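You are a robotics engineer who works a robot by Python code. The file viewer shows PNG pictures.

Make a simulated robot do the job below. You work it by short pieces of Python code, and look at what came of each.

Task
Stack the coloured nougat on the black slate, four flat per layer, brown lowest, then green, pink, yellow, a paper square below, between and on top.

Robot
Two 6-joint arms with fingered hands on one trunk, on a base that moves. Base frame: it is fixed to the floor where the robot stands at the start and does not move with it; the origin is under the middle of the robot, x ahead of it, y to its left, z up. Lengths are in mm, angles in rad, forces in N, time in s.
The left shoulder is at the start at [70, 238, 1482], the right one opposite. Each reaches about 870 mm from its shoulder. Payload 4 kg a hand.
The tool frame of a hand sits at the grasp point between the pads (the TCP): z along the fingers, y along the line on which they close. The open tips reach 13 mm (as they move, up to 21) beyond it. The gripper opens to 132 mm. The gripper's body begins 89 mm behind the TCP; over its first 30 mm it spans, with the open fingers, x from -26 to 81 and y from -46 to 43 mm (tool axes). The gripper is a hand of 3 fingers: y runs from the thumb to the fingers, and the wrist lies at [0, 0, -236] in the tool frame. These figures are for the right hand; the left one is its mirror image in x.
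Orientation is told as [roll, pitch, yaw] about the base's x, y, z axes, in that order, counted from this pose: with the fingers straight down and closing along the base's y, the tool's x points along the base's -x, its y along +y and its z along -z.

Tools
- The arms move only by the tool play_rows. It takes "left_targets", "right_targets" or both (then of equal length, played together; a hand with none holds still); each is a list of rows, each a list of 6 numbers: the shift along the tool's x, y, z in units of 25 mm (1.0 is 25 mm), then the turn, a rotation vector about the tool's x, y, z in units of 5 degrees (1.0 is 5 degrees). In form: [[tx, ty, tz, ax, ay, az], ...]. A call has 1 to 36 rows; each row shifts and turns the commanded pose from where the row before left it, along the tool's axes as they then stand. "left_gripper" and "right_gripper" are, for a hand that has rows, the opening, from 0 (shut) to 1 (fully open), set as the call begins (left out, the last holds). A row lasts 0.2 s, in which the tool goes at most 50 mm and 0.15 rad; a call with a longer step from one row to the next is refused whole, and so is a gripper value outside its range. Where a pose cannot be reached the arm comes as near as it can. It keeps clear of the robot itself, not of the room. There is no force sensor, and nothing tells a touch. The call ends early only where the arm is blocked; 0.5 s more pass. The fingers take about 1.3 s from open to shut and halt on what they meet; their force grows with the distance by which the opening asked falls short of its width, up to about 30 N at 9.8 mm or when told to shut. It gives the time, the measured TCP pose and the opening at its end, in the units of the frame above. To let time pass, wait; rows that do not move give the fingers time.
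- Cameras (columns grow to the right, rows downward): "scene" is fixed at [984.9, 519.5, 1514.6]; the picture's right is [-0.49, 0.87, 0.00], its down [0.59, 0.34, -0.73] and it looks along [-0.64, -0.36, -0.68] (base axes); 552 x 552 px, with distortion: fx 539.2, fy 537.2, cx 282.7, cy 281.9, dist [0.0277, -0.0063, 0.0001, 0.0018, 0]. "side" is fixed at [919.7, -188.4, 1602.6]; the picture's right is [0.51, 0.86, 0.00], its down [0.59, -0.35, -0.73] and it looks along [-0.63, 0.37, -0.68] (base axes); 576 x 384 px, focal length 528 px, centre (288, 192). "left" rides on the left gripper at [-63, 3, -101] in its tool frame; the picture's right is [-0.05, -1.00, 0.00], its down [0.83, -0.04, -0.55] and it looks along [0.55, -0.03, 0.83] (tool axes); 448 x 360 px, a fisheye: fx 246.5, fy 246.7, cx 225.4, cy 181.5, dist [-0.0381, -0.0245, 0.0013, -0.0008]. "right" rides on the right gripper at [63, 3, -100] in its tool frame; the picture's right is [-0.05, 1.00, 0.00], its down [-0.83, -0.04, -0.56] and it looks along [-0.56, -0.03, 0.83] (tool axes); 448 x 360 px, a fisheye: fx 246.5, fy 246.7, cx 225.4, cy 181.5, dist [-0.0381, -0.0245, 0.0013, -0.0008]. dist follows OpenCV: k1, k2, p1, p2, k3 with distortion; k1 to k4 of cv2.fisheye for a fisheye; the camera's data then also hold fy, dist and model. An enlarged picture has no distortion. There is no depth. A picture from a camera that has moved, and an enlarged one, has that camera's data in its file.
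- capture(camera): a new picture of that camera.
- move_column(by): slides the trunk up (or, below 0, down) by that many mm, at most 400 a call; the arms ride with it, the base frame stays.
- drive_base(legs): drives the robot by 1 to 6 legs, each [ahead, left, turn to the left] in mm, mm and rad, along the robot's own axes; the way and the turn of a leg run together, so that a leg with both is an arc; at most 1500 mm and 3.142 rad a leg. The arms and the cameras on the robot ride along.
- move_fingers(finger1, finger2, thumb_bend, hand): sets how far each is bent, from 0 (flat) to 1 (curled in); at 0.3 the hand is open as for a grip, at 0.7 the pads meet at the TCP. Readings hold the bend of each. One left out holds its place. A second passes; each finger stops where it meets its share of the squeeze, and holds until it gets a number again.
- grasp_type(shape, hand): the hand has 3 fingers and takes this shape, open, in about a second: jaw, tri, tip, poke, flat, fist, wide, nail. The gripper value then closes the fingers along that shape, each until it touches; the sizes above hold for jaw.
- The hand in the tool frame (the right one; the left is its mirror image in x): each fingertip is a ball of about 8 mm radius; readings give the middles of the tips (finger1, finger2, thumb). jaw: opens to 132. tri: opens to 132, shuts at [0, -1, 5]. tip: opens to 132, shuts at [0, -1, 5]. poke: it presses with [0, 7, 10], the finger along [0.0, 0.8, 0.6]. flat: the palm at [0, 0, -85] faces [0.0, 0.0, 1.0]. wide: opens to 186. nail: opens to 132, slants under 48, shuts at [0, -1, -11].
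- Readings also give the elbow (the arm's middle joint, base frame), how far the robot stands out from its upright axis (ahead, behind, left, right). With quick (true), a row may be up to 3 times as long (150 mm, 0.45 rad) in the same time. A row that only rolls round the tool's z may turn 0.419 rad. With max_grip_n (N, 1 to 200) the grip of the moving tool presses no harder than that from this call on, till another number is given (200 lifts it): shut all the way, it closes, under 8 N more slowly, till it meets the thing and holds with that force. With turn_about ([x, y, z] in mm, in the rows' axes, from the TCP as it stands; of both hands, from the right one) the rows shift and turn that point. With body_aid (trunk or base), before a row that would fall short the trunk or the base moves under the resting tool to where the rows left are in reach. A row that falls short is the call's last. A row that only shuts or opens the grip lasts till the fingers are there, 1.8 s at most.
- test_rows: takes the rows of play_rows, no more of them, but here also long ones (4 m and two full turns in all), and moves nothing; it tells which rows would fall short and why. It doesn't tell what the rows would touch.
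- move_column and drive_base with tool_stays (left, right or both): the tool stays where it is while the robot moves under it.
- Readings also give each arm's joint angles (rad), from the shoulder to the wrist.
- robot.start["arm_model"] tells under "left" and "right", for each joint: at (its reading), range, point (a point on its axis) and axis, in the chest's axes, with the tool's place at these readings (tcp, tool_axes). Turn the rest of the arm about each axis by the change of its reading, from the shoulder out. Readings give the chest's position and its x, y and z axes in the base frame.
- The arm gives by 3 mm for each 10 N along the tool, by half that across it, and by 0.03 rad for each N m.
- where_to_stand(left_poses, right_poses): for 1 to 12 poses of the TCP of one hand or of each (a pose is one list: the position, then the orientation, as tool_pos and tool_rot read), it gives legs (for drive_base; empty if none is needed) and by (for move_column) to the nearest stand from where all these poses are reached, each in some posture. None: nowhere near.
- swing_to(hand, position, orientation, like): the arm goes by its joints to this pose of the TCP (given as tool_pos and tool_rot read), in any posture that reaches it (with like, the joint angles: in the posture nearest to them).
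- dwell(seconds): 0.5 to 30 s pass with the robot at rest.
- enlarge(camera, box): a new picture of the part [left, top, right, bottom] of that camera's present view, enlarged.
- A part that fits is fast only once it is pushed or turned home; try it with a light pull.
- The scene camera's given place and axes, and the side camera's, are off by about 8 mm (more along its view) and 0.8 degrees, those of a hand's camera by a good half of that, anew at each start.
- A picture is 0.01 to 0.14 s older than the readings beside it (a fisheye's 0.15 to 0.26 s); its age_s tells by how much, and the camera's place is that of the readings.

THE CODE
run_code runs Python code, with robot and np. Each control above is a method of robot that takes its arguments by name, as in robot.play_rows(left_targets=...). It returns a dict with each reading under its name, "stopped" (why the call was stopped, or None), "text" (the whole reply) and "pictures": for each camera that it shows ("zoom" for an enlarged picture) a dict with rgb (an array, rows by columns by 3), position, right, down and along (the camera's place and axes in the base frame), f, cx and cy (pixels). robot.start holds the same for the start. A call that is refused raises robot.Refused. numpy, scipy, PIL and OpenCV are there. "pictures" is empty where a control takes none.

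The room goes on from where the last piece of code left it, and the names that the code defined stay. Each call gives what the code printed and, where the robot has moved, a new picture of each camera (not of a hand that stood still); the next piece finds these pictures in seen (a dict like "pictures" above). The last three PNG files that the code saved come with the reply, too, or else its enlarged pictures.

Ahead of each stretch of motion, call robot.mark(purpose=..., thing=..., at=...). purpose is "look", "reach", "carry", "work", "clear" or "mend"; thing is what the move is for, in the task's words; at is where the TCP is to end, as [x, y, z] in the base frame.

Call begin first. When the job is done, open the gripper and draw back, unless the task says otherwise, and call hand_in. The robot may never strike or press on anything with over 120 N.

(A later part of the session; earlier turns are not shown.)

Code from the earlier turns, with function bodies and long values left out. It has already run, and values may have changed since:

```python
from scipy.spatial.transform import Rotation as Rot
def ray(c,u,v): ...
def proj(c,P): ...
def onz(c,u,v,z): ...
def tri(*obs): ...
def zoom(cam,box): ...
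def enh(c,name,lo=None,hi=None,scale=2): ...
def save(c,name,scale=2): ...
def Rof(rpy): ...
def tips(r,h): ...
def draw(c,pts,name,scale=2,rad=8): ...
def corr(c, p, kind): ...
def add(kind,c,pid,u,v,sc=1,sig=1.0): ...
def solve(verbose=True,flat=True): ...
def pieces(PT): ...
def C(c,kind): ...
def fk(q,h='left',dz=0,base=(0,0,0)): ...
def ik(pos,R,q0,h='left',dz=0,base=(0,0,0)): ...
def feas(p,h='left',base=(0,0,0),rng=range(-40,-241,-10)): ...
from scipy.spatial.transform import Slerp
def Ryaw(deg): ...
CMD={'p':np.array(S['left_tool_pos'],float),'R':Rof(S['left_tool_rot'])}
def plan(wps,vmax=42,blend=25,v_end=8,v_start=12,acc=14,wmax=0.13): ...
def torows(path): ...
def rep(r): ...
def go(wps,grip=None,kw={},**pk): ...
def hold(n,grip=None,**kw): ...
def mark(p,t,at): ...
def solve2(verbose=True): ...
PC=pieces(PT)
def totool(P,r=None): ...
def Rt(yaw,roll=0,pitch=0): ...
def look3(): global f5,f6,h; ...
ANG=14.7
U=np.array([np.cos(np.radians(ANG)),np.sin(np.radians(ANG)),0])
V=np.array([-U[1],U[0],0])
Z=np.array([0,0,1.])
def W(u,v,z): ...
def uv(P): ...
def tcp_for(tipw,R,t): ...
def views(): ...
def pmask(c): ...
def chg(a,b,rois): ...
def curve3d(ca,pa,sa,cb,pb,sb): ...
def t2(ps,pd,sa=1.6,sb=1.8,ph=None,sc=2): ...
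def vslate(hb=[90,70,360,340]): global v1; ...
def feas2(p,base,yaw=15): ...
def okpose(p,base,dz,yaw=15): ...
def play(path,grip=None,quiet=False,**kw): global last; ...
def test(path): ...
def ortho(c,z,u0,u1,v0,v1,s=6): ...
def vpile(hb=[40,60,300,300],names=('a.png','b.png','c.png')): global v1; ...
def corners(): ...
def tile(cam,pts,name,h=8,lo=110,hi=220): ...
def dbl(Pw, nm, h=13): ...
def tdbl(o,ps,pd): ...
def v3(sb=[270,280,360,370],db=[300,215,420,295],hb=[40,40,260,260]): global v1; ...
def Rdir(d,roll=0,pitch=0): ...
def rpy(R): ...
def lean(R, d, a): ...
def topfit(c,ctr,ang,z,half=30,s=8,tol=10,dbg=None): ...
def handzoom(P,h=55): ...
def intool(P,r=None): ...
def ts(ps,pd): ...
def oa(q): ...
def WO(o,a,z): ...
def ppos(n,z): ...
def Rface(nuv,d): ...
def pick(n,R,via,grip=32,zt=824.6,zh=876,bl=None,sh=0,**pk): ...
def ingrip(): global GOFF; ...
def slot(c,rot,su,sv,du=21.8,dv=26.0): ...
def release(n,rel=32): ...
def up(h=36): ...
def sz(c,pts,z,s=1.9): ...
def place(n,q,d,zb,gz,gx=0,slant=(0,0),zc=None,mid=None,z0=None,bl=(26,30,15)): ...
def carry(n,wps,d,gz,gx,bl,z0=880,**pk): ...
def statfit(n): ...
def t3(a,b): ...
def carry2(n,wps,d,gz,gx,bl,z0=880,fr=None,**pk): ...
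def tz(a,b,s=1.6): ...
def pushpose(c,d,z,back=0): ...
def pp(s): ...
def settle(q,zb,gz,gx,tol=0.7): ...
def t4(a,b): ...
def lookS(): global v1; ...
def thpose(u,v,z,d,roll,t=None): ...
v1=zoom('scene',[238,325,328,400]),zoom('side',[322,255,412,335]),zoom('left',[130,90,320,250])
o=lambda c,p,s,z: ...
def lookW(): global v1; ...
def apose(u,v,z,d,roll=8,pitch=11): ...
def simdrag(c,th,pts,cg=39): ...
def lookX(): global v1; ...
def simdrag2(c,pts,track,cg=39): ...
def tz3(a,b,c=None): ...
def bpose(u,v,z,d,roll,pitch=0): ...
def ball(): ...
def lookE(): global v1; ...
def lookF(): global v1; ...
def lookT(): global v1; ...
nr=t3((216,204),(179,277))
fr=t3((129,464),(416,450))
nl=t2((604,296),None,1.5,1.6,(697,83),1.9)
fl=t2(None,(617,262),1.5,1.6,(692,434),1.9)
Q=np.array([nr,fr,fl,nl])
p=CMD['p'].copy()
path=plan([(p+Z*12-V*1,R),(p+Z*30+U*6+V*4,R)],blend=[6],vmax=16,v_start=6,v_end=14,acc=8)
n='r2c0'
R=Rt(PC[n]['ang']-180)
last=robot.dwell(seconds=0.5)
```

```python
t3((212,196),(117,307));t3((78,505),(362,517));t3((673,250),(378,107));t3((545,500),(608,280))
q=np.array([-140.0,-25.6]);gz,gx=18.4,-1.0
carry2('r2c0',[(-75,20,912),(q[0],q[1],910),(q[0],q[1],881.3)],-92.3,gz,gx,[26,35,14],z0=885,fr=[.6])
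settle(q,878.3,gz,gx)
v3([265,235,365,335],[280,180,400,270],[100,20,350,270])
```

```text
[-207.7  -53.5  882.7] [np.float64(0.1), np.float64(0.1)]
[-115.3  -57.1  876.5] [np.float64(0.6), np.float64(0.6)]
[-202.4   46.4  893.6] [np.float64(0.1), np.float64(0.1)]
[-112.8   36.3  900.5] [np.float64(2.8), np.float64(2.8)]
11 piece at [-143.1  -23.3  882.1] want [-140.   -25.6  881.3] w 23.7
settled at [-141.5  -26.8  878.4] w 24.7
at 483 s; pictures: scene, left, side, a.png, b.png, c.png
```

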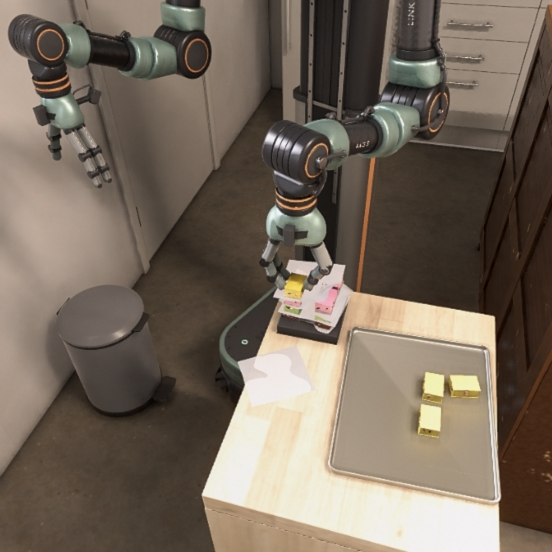

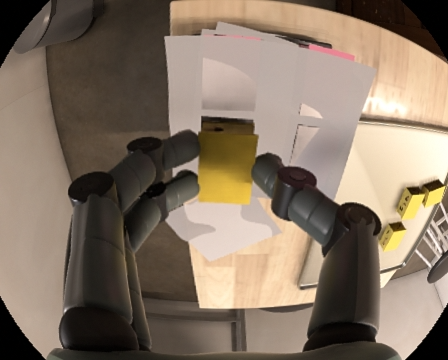

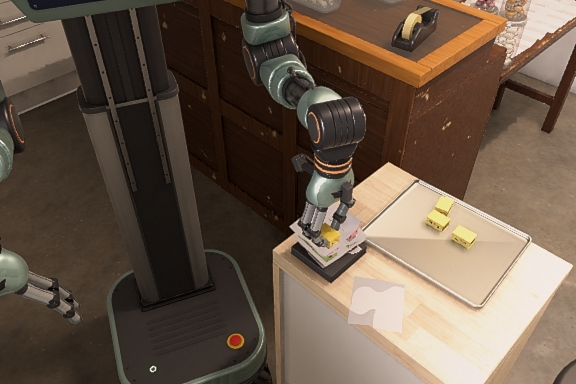

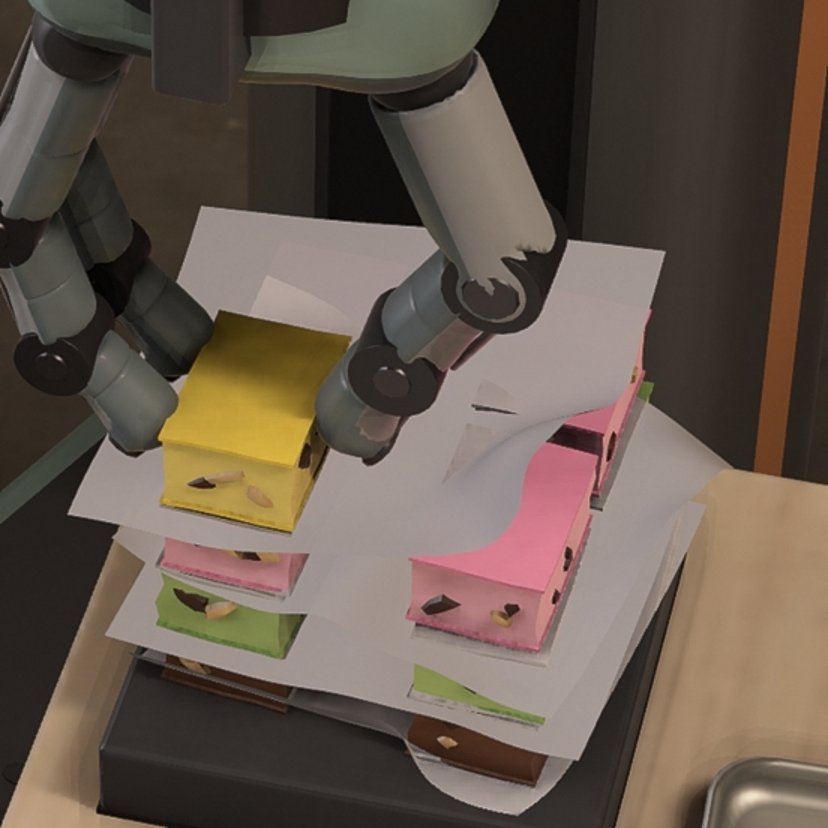

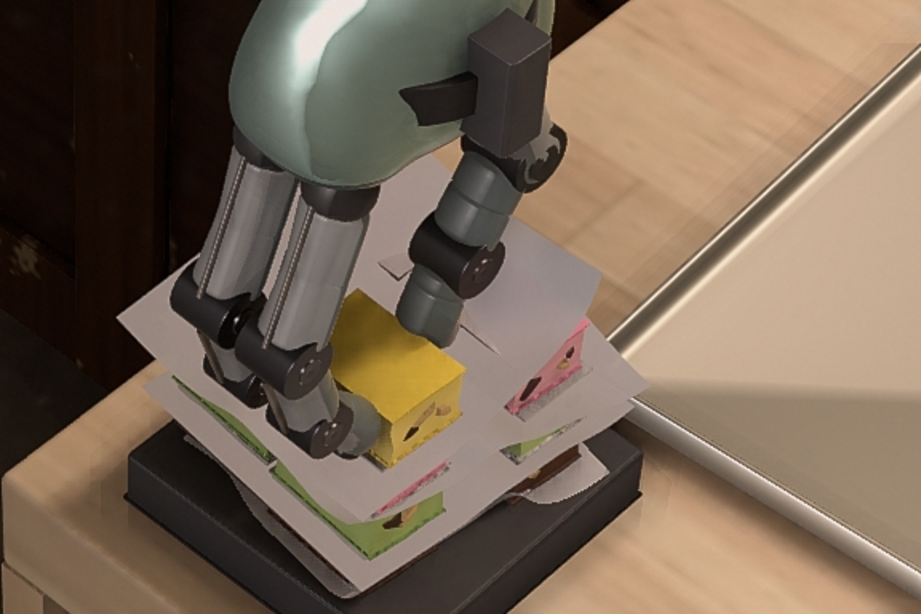

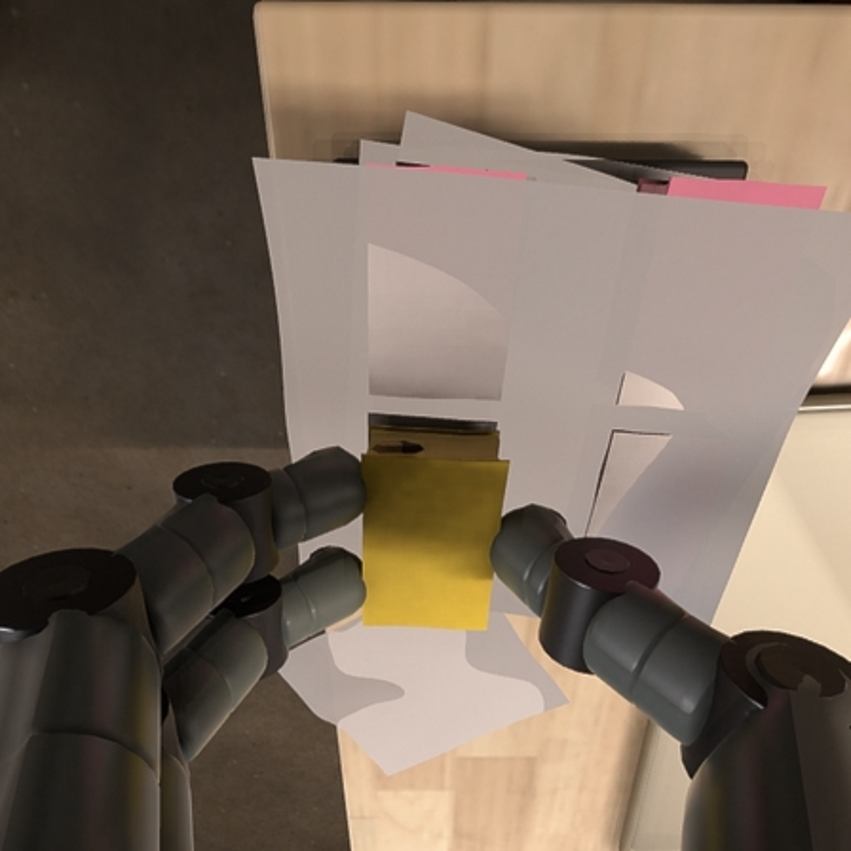

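```python
n='r2c2';R=Rt(PC[n]['ang']-180)
release('r2c0')
pick(n,R,[up(34),(W(-70,70,925),Rdir(-91))],bl=[18,40])
last=robot.dwell(seconds=0.5)
g=ingrip();print(last['left_fingertips'])
v3([265,235,365,335],[280,180,400,270],[100,20,350,270])
```

```text
w 26.6 [ 17.2 212.8 823.5] aim [ 16.7 212.6 824.6]
in tool [0.5 1.6 0.5] dang -1.7 (np.float64(40.0), np.float64(26.875))
[[-13.1, 20.0, 4.4], [11.8, 19.6, 4.6], [0.1, -21.0, 3.9]]
at 489 s; pictures: scene, left, side, a.png, b.png, c.png
```

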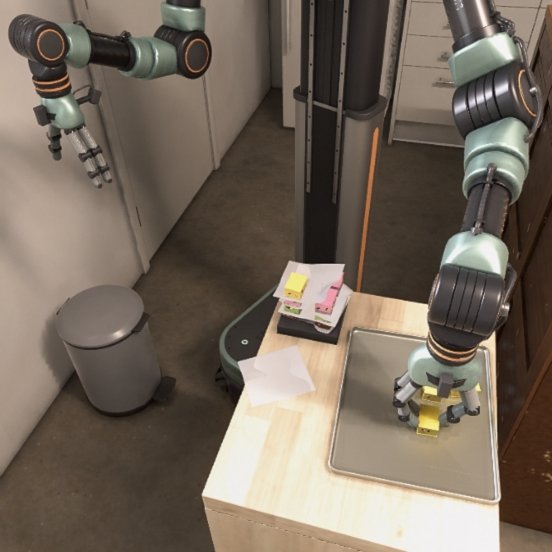

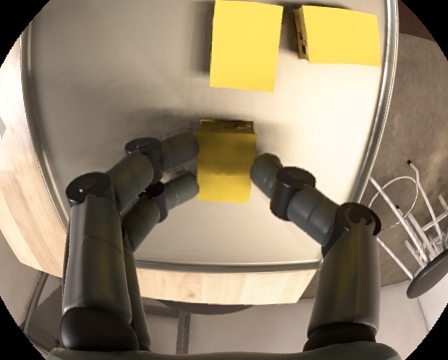

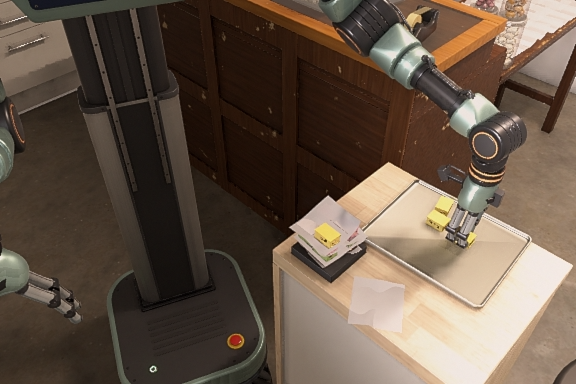

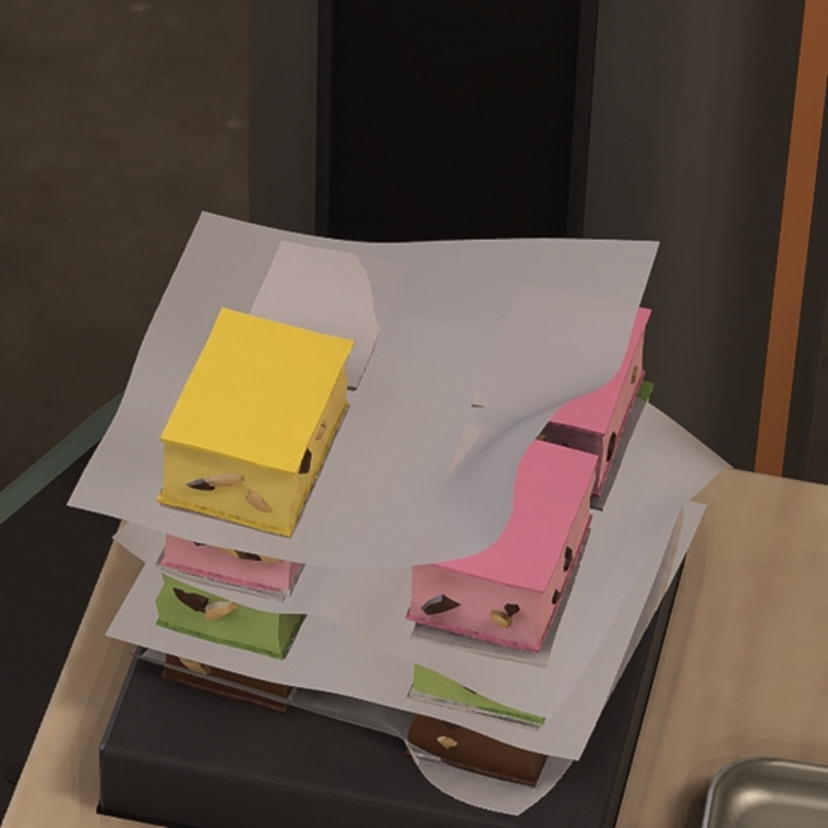

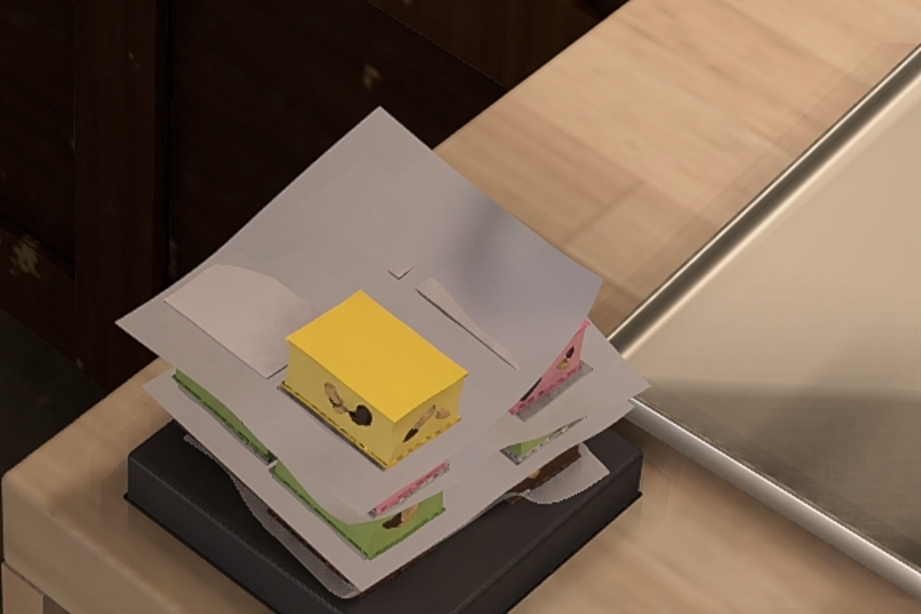

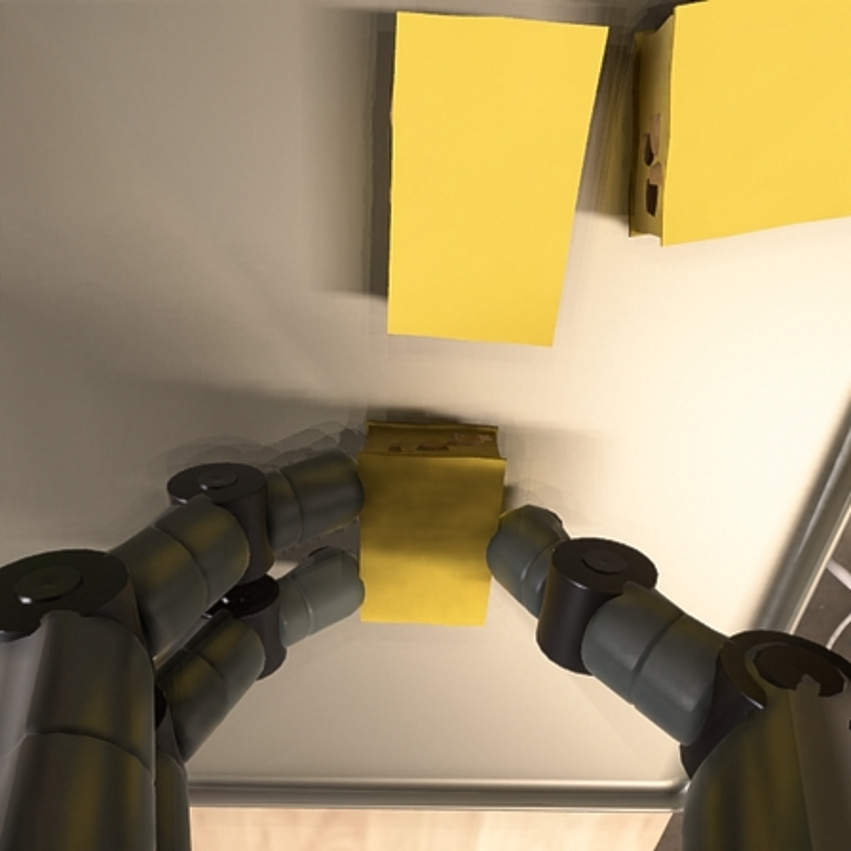

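```python
P=np.array([t3((224,308),(286,338)),t3((354,340),(360,290)),t3((297,472),(468,374)),t3((161,438),(393,424))]);print(P.mean(0),np.degrees(np.arctan2(*((P[2]+P[3]-P[0]-P[1])[1::-1]))))
t3((203,211),(115,322));t3((66,504),(360,520));t3((660,241),(379,106))
cF=P.mean(0);q=np.array([min(-184.2,cF[0]-44),-24.3]);gz,gx=18.3,-1.7;print(q)
carry2('r2c2',[(-100,60,918),(q[0]-1,q[1],914),(q[0],q[1],881.5)],-92.3,gz,gx,[26,35,14],z0=885,fr=[.6])
settle(q,878.5,gz,gx)
v3([265,235,365,335],[280,180,400,270],[100,20,350,270])
```

```text
[-160.   -38.3  895.3] [np.float64(0.1), np.float64(0.1)]
[-158.3  -10.7  894.3] [np.float64(0.1), np.float64(0.1)]
[-118.6  -12.7  893.7] [np.float64(0.3), np.float64(0.3)]
[-120.2  -40.7  894.9] [np.float64(0.1), np.float64(0.1)]
[-139.3  -25.6  894.5] -3.196262962498214
[-206.7  -55.2  878.9] [np.float64(0.1), np.float64(0.1)]
[-114.2  -59.1  877.6] [np.float64(0.4), np.float64(0.4)]
[-200.    43.8  897.4] [np.float64(0.0), np.float64(0.0)]
[-184.2  -24.3]
14 piece at [-184.9  -23.3  880.6] want [-184.2  -24.3  881.5] w 26.6
settled at [-183.6  -23.7  878.4] w 26.6
at 493 s; pictures: scene, left, side, a.png, b.png, c.png
```

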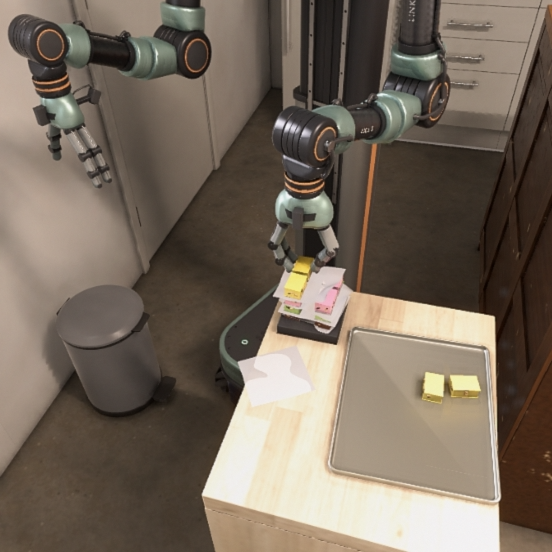

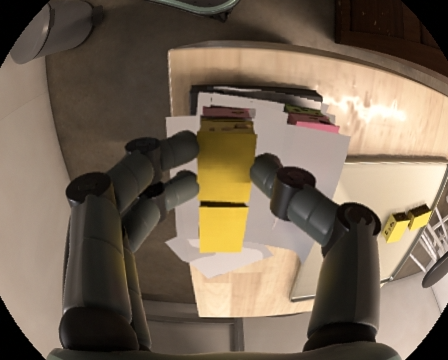

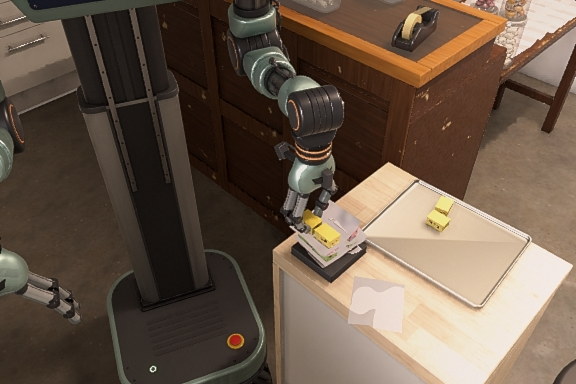

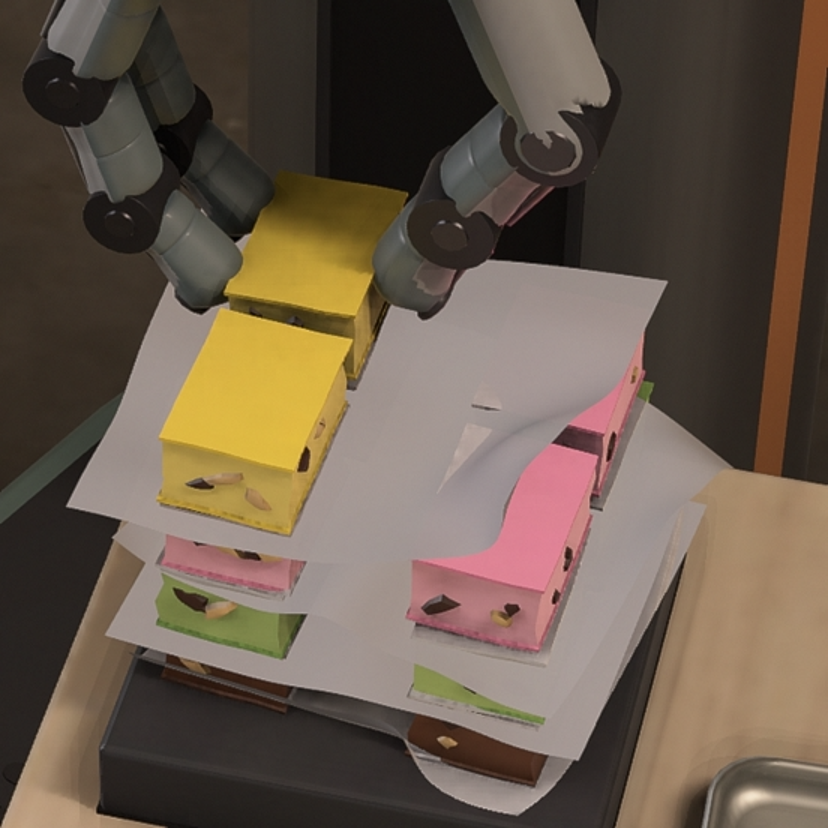

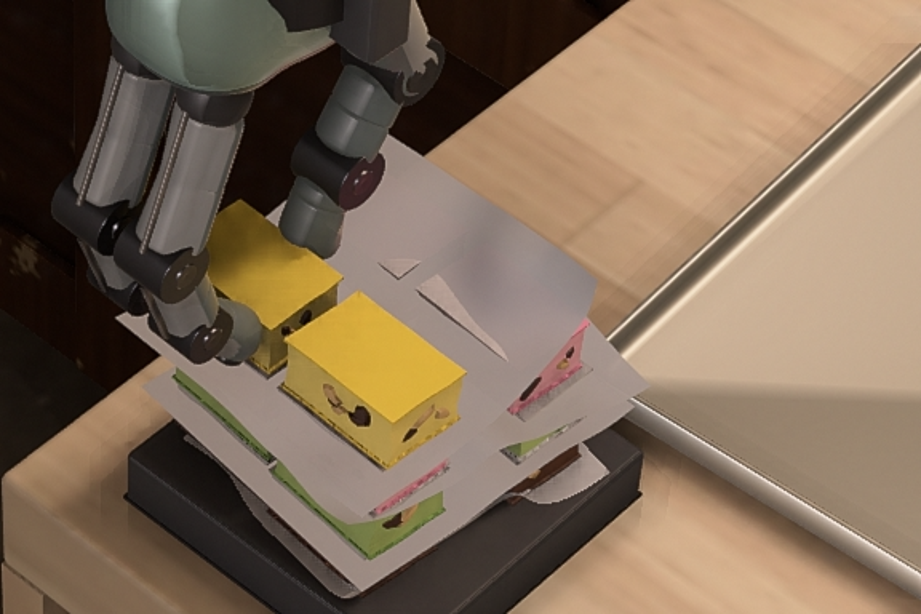

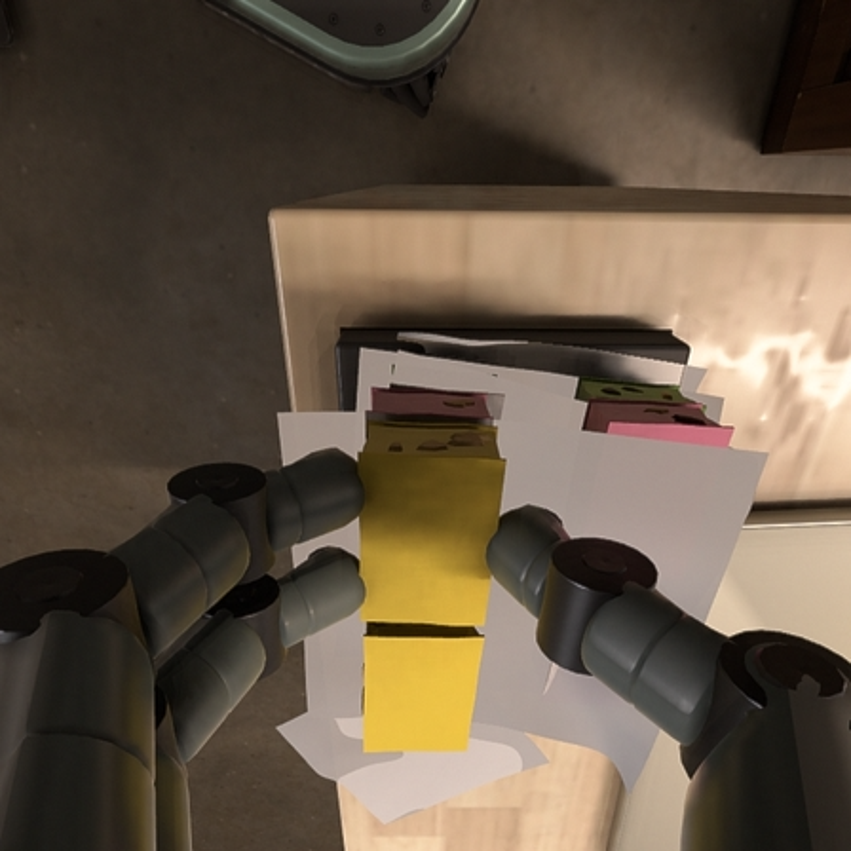

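```python
release('r2c2')
print(uv(last['left_tool_pos']), last['left_gripper_width'])
print(statfit('r1c3'), uv(PC['r1c3']['c']), PC['r1c3']['ang'])
print(statfit('r1c2'), uv(PC['r1c2']['c']), PC['r1c2']['ang'])
print(ANG)
v3([265,235,365,335],[280,180,400,270],[100,20,350,270])
```

```text
[-181.9  -24.   896.9] 30.6
[(array([-59.5, 258.6, 823. ]), np.float64(118.03986420156622), (np.float64(39.875), np.float64(27.875))), (array([-59.4, 259. , 823. ]), np.float64(117.97591804562471), (np.float64(40.0), np.float64(27.875)))] [-59.4 258.8 823. ] 118.03986420156622
[(array([-45.3, 214.2, 823. ]), np.float64(15.765993417721754), (np.float64(40.125), np.float64(27.875))), (array([-45.3, 214.5, 823. ]), np.float64(15.915201087384533), (np.float64(40.125), np.float64(27.875)))] [-45.3 214.3 823. ] 15.82993957366327
14.7
at 494 s; pictures: scene, left, side, a.png, b.png, c.png
```

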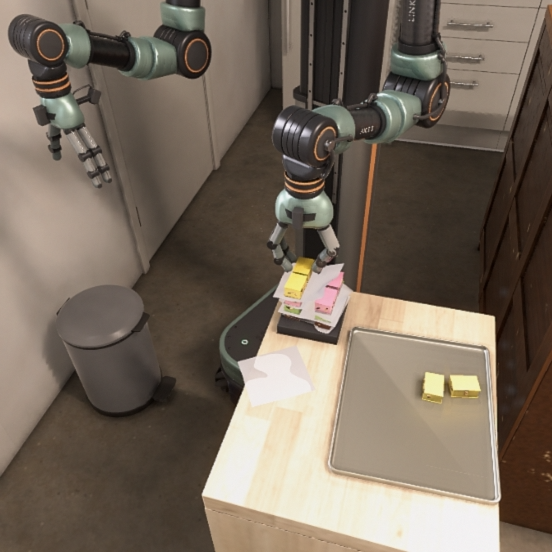

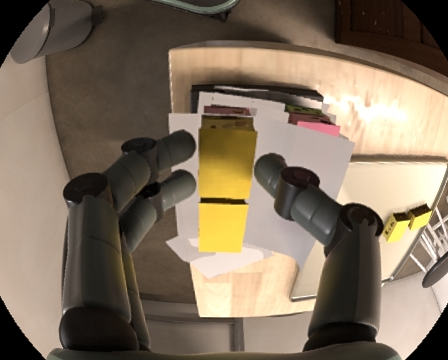

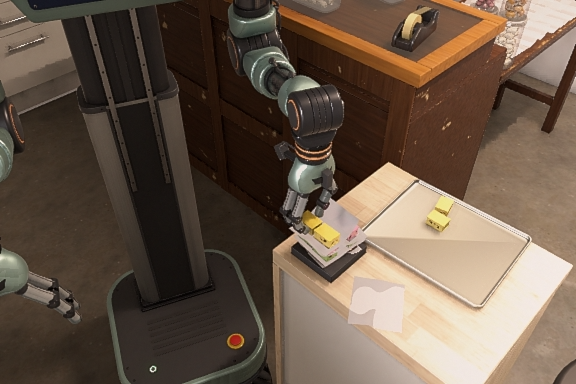

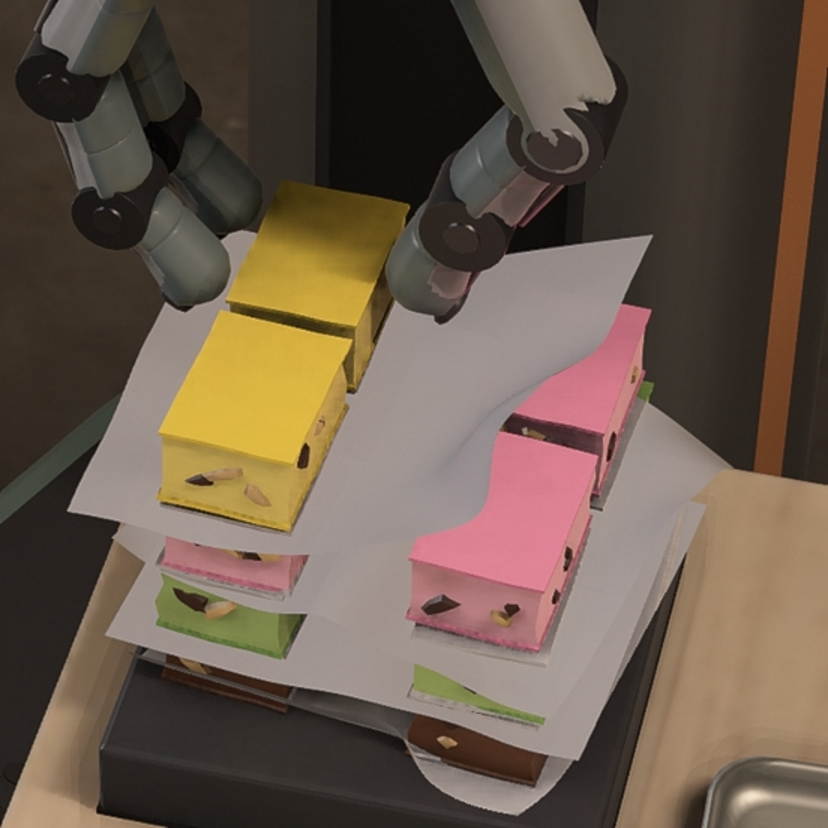

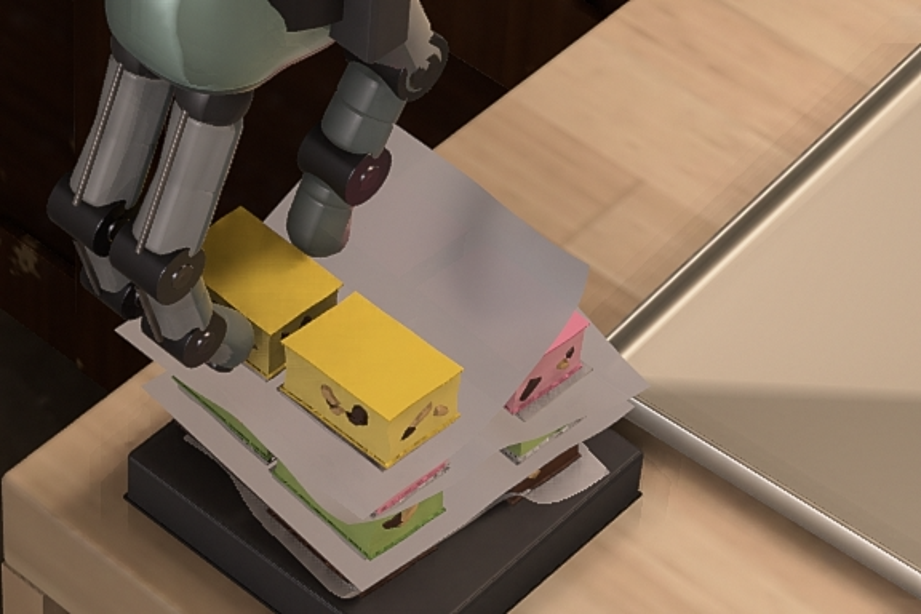

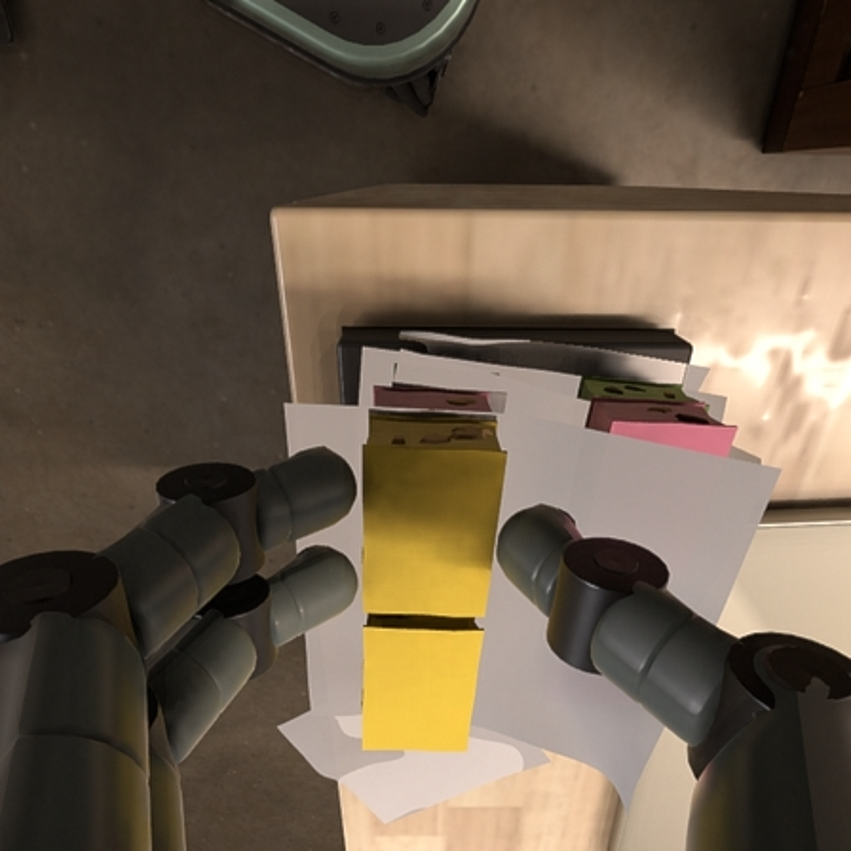

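```python
for yaw in (118.04-180,118.04-360):
    R=Rt(yaw);R0=CMD['R'];sl=Slerp([0,1],Rot.from_matrix([R0,R]))
    via=[up(36),(W(-115,90,935),sl(0.42).as_matrix())]
    wp=via+[(ppos('r1c3',876),R),(ppos('r1c3',824.6),R)]
    path=plan(wp,blend=[18,40,22],v_end=5,v_start=7,wmax=0.145)
    print(yaw,len(path),test(path))
    print(np.round([uv(p[0]) for p in path]).tolist())
```

```text
-61.959999999999994 19 every row is in reach
left fingertips at the last pose, as now bent (base frame): [[441.0, 496.0, 819.0], [430.0, 517.0, 819.0], [394.0, 485.0, 820.0]]
[[-182.0, -25.0, 911.0], [-180.0, -21.0, 930.0], [-174.0, -12.0, 934.0], [-163.0, 7.0, 934.0], [-151.0, 29.0, 934.0], [-138.0, 50.0, 935.0], [-126.0, 72.0, 934.0], [-116.0, 93.0, 931.0], [-107.0, 116.0, 926.0], [-99.0, 138.0, 918.0], [-91.0, 161.0, 910.0], [-84.0, 183.0, 902.0], [-76.0, 206.0, 894.0], [-68.0, 228.0, 886.0], [-62.0, 246.0, 879.0], [-60.0, 254.0, 871.0], [-58.0, 258.0, 851.0], [-58.0, 258.0, 834.0], [-58.0, 258.0, 825.0]]
-241.95999999999998 16 every row is in reach
left fingertips at the last pose, as now bent (base frame): [[389.0, 496.0, 819.0], [400.0, 475.0, 819.0], [436.0, 507.0, 820.0]]
[[-182.0, -25.0, 910.0], [-180.0, -22.0, 929.0], [-173.0, -10.0, 934.0], [-159.0, 15.0, 934.0], [-142.0, 44.0, 934.0], [-126.0, 73.0, 934.0], [-112.0, 102.0, 929.0], [-101.0, 133.0, 920.0], [-90.0, 163.0, 909.0], [-80.0, 193.0, 899.0], [-70.0, 224.0, 888.0], [-63.0, 246.0, 879.0], [-60.0, 255.0, 869.0], [-58.0, 258.0, 849.0], [-58.0, 258.0, 833.0], [-58.0, 258.0, 825.0]]
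at 494 s; pictures: scene, side
```

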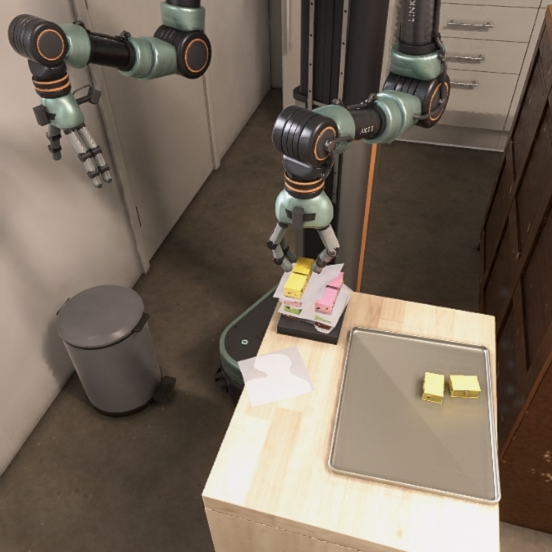

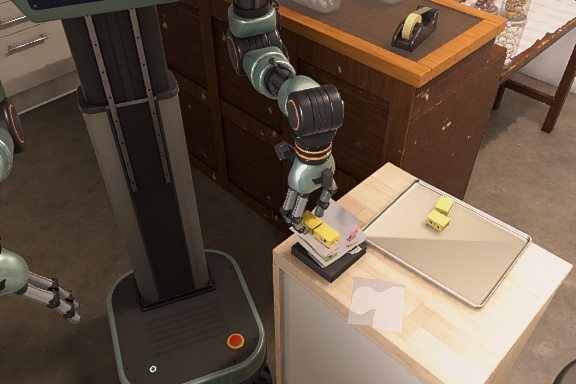

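```python
R=Rt(118.04-360);sl=Slerp([0,1],Rot.from_matrix([CMD['R'],R]))
pick('r1c3',R,[up(36),(W(-115,90,935),sl(0.42).as_matrix())],bl=[18,40])
robot.dwell(seconds=0.5)
g=ingrip()
print(uv(last['left_tool_pos']))
S1=zoom('scene',[265,235,365,335]),zoom('side',[280,180,400,270])
save(S1[0],'a.png',1.5);save(S1[1],'b.png',1.6)
```

```text
w 26.5 [-57.2 258.4 824.1] aim [-58.4 258.3 824.6]
in tool [-0.6  0.6  1.1] dang 0.6 (np.float64(39.375), np.float64(26.875))
[-57.2 258.4 824.1]
at 499 s; pictures: scene, left, side, d.png, a.png, b.png
```

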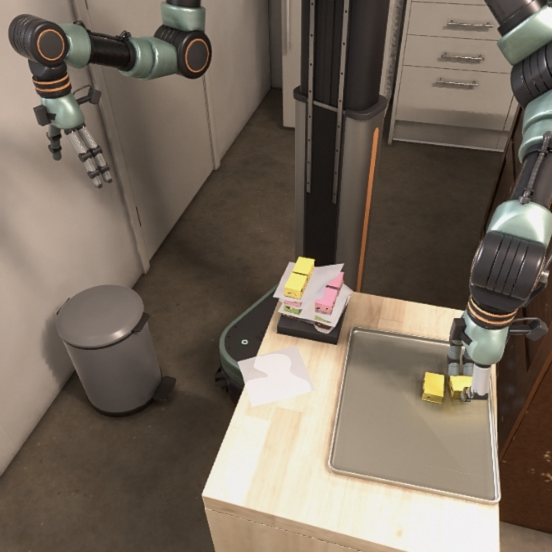

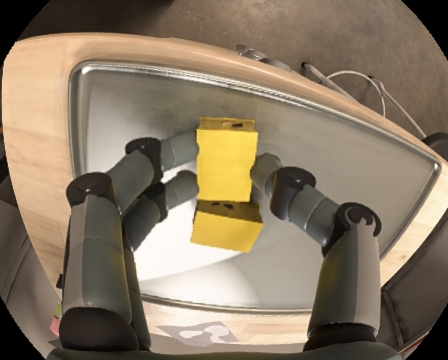

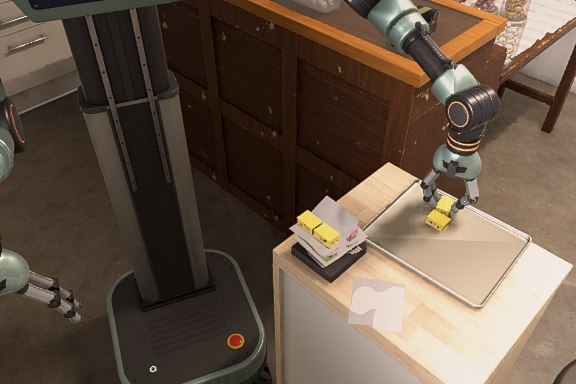

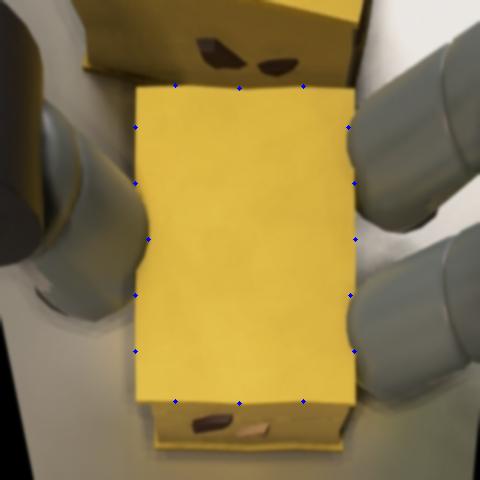

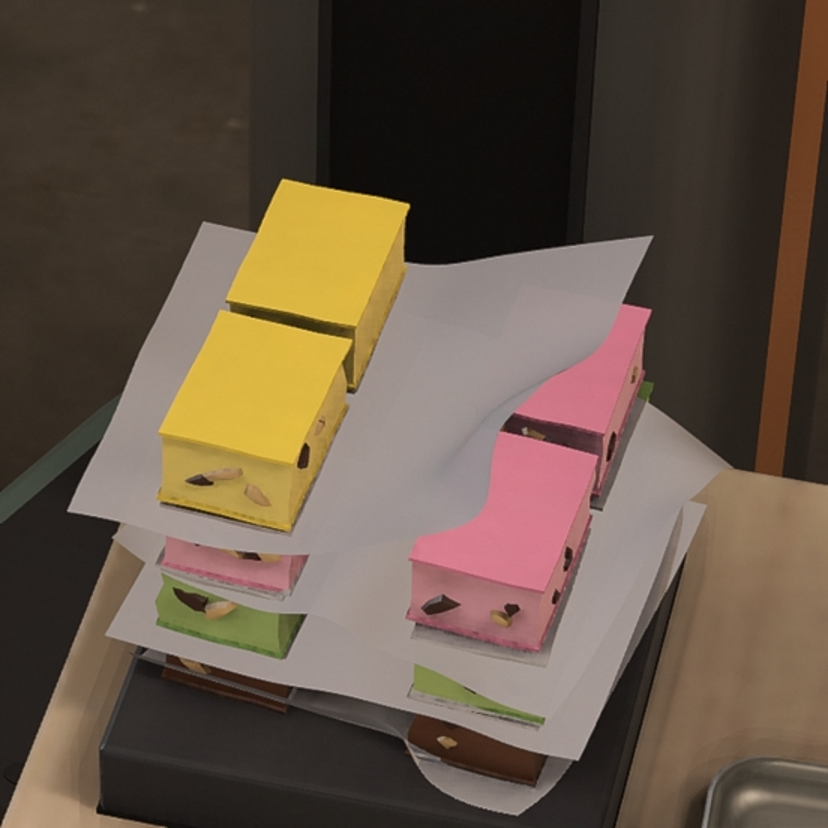

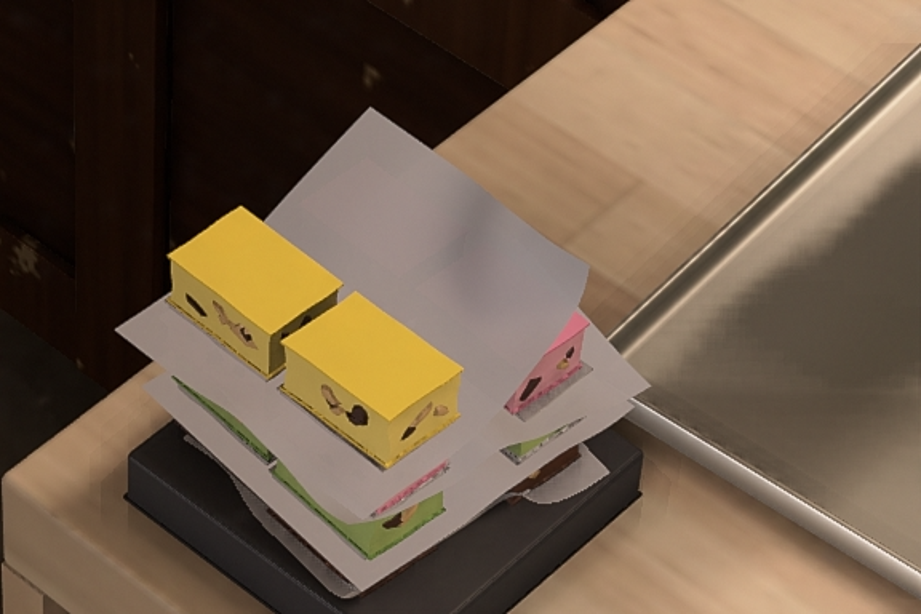

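```python
v1=(S1[0],S1[1],None)
print('nl');t3((652,236),(371,107))
print('fl');t3((497,432),(588,264))
print('nr');t3((203,222),(114,328))
print('fr');t3((68,511),(369,520))
print('yFR');t3((162,434),(389,419));t3((299,464),(463,369));t3((352,340),(356,292));t3((221,312),(282,340))
print('yNR');t3((228,300),(272,334));t3((357,327),(343,285));t3((410,204),(241,206));t3((283,180),(168,255))
print('pFL');t3((548,592),(589,315))
a=zoom('scene',[305,268,345,308]);b=zoom('side',[330,205,372,240])
save(a,'a.png',1.5);save(b,'b.png',1.6)
```

```text
nl
[-201.4   42.   897.3] [np.float64(0.1), np.float64(0.1)]
fl
[-113.2   26.   914.9] [np.float64(3.4), np.float64(3.4)]
nr
[-207.   -55.2  875.9] [np.float64(0.3), np.float64(0.3)]
fr
[-112.1  -58.   878.2] [np.float64(0.2), np.float64(0.2)]
yFR
[-121.5  -40.6  895.3] [np.float64(0.2), np.float64(0.2)]
[-120.3  -12.8  894.2] [np.float64(0.3), np.float64(0.3)]
[-159.2  -11.3  893.4] [np.float64(0.1), np.float64(0.1)]
[-160.7  -38.9  894. ] [np.float64(0.3), np.float64(0.3)]
yNR
[-164.6  -38.6  893.5] [np.float64(0.0), np.float64(0.0)]
[-163.8  -11.4  892.8] [np.float64(0.1), np.float64(0.1)]
[-203.2   -9.4  893.4] [np.float64(0.0), np.float64(0.0)]
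[-204.5  -37.1  893.3] [np.float64(0.1), np.float64(0.1)]
pFL
[-117.3   39.   876.1] [np.float64(0.9), np.float64(0.9)]
(ca, pa, sa, cb, pb, sb)
at 499 s; pictures: a.png, b.png
```

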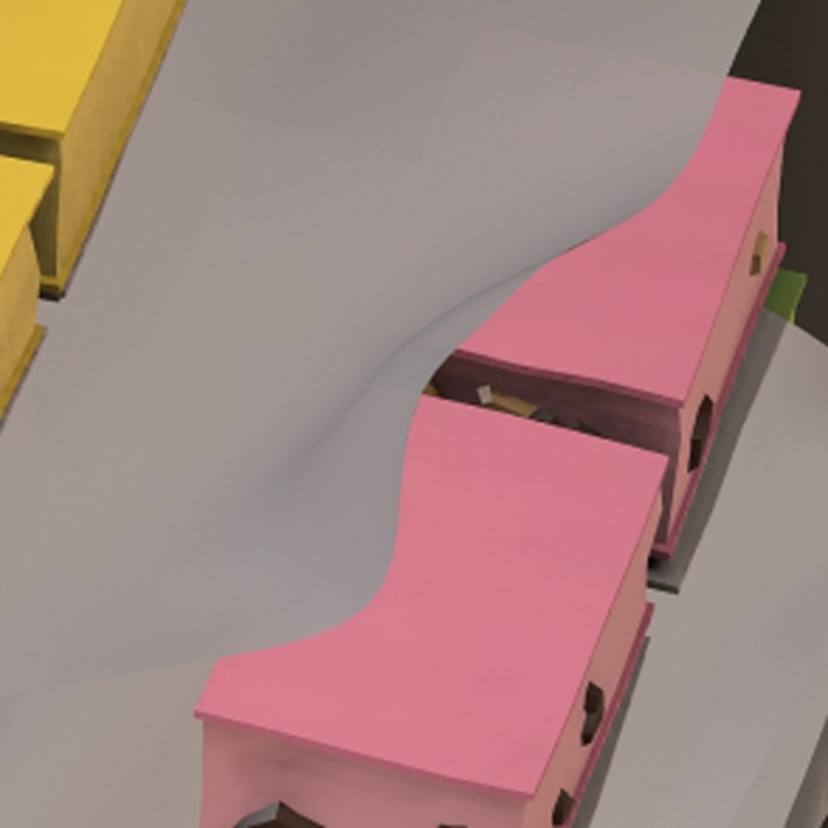

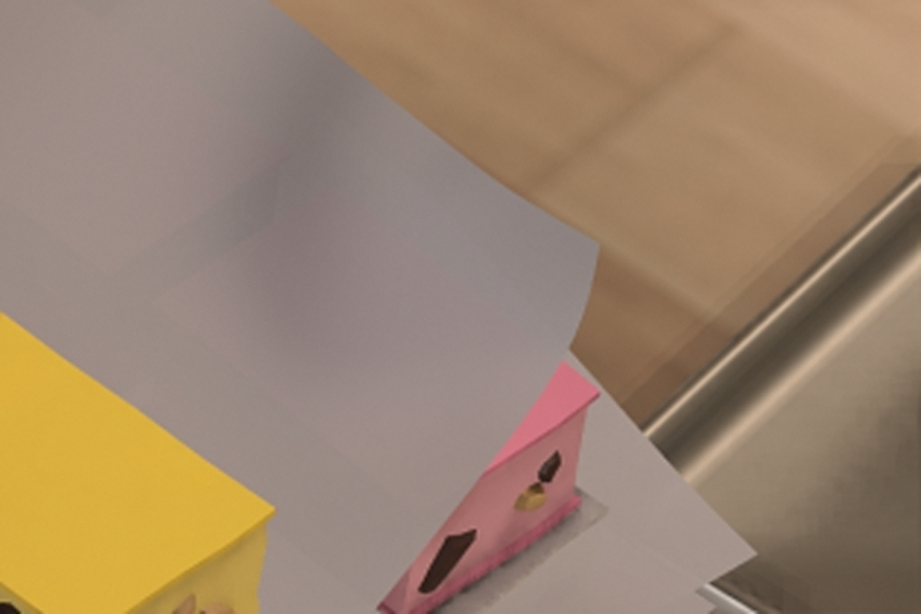

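```python
ca,cb=C(a,'scene'),C(b,'side')
sc=[(0,694),(220,659),(300,644),(350,624),(380,590),(398,540),(405,460),(420,397),(455,350),(540,270),(600,232),(660,195),(700,145),(728,76),(760,0)]
curve3d(cb,[(599,243),(596,275),(585,315),(568,350),(530,410),(487,470),(540,205),(480,167),(400,105),(275,0)],1.6,ca,sc,1.5)
```

```text
(599, 243) [401.7 498. ] [-111.9   27.1  909.8] 0.0
(596, 275) [397.3 541.8] [-111.6   27.   905.4] 0.0
(585, 315) [381.3 586.3] [-111.6   25.9  900.3] 0.0
(568, 350) [355.5 617.7] [-111.8   24.   896.2] 0.0
(530, 410) [278.6 648. ] [-111.6   18.1  891.8] 0.0
(487, 470) [185.4 664.5] [-111.    10.9  888.7] 0.0
(540, 205) [413.3 425. ] [-119.2   26.4  910.6] 0.0
(480, 167) [445.4 362.9] [-127.7   27.2  909.6] 0.0
(400, 105) [523.2 285.8] [-141.1   30.7  906.5] 0.1
(275, 0) [682.6 166.7] [-164.8   38.9  899.9] 0.0
at 499 s; pictures: none, as the robot has not moved
```

```python
gz=18.4;gx=-1.0
carry2('r1c3',[(-112,100,921),(-137.3,4,925),(-137.3,6,902)],-92.3,gz,gx,[22,40,16],z0=872,fr=[0.68])
v3([265,235,365,335],[280,180,400,270],[100,20,350,270])
```

```text
15 piece at [-138.8    7.7  901.7] want [-137.3    6.   902. ] w 26.3
at 502 s; pictures: scene, left, side, a.png, b.png, c.png
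```

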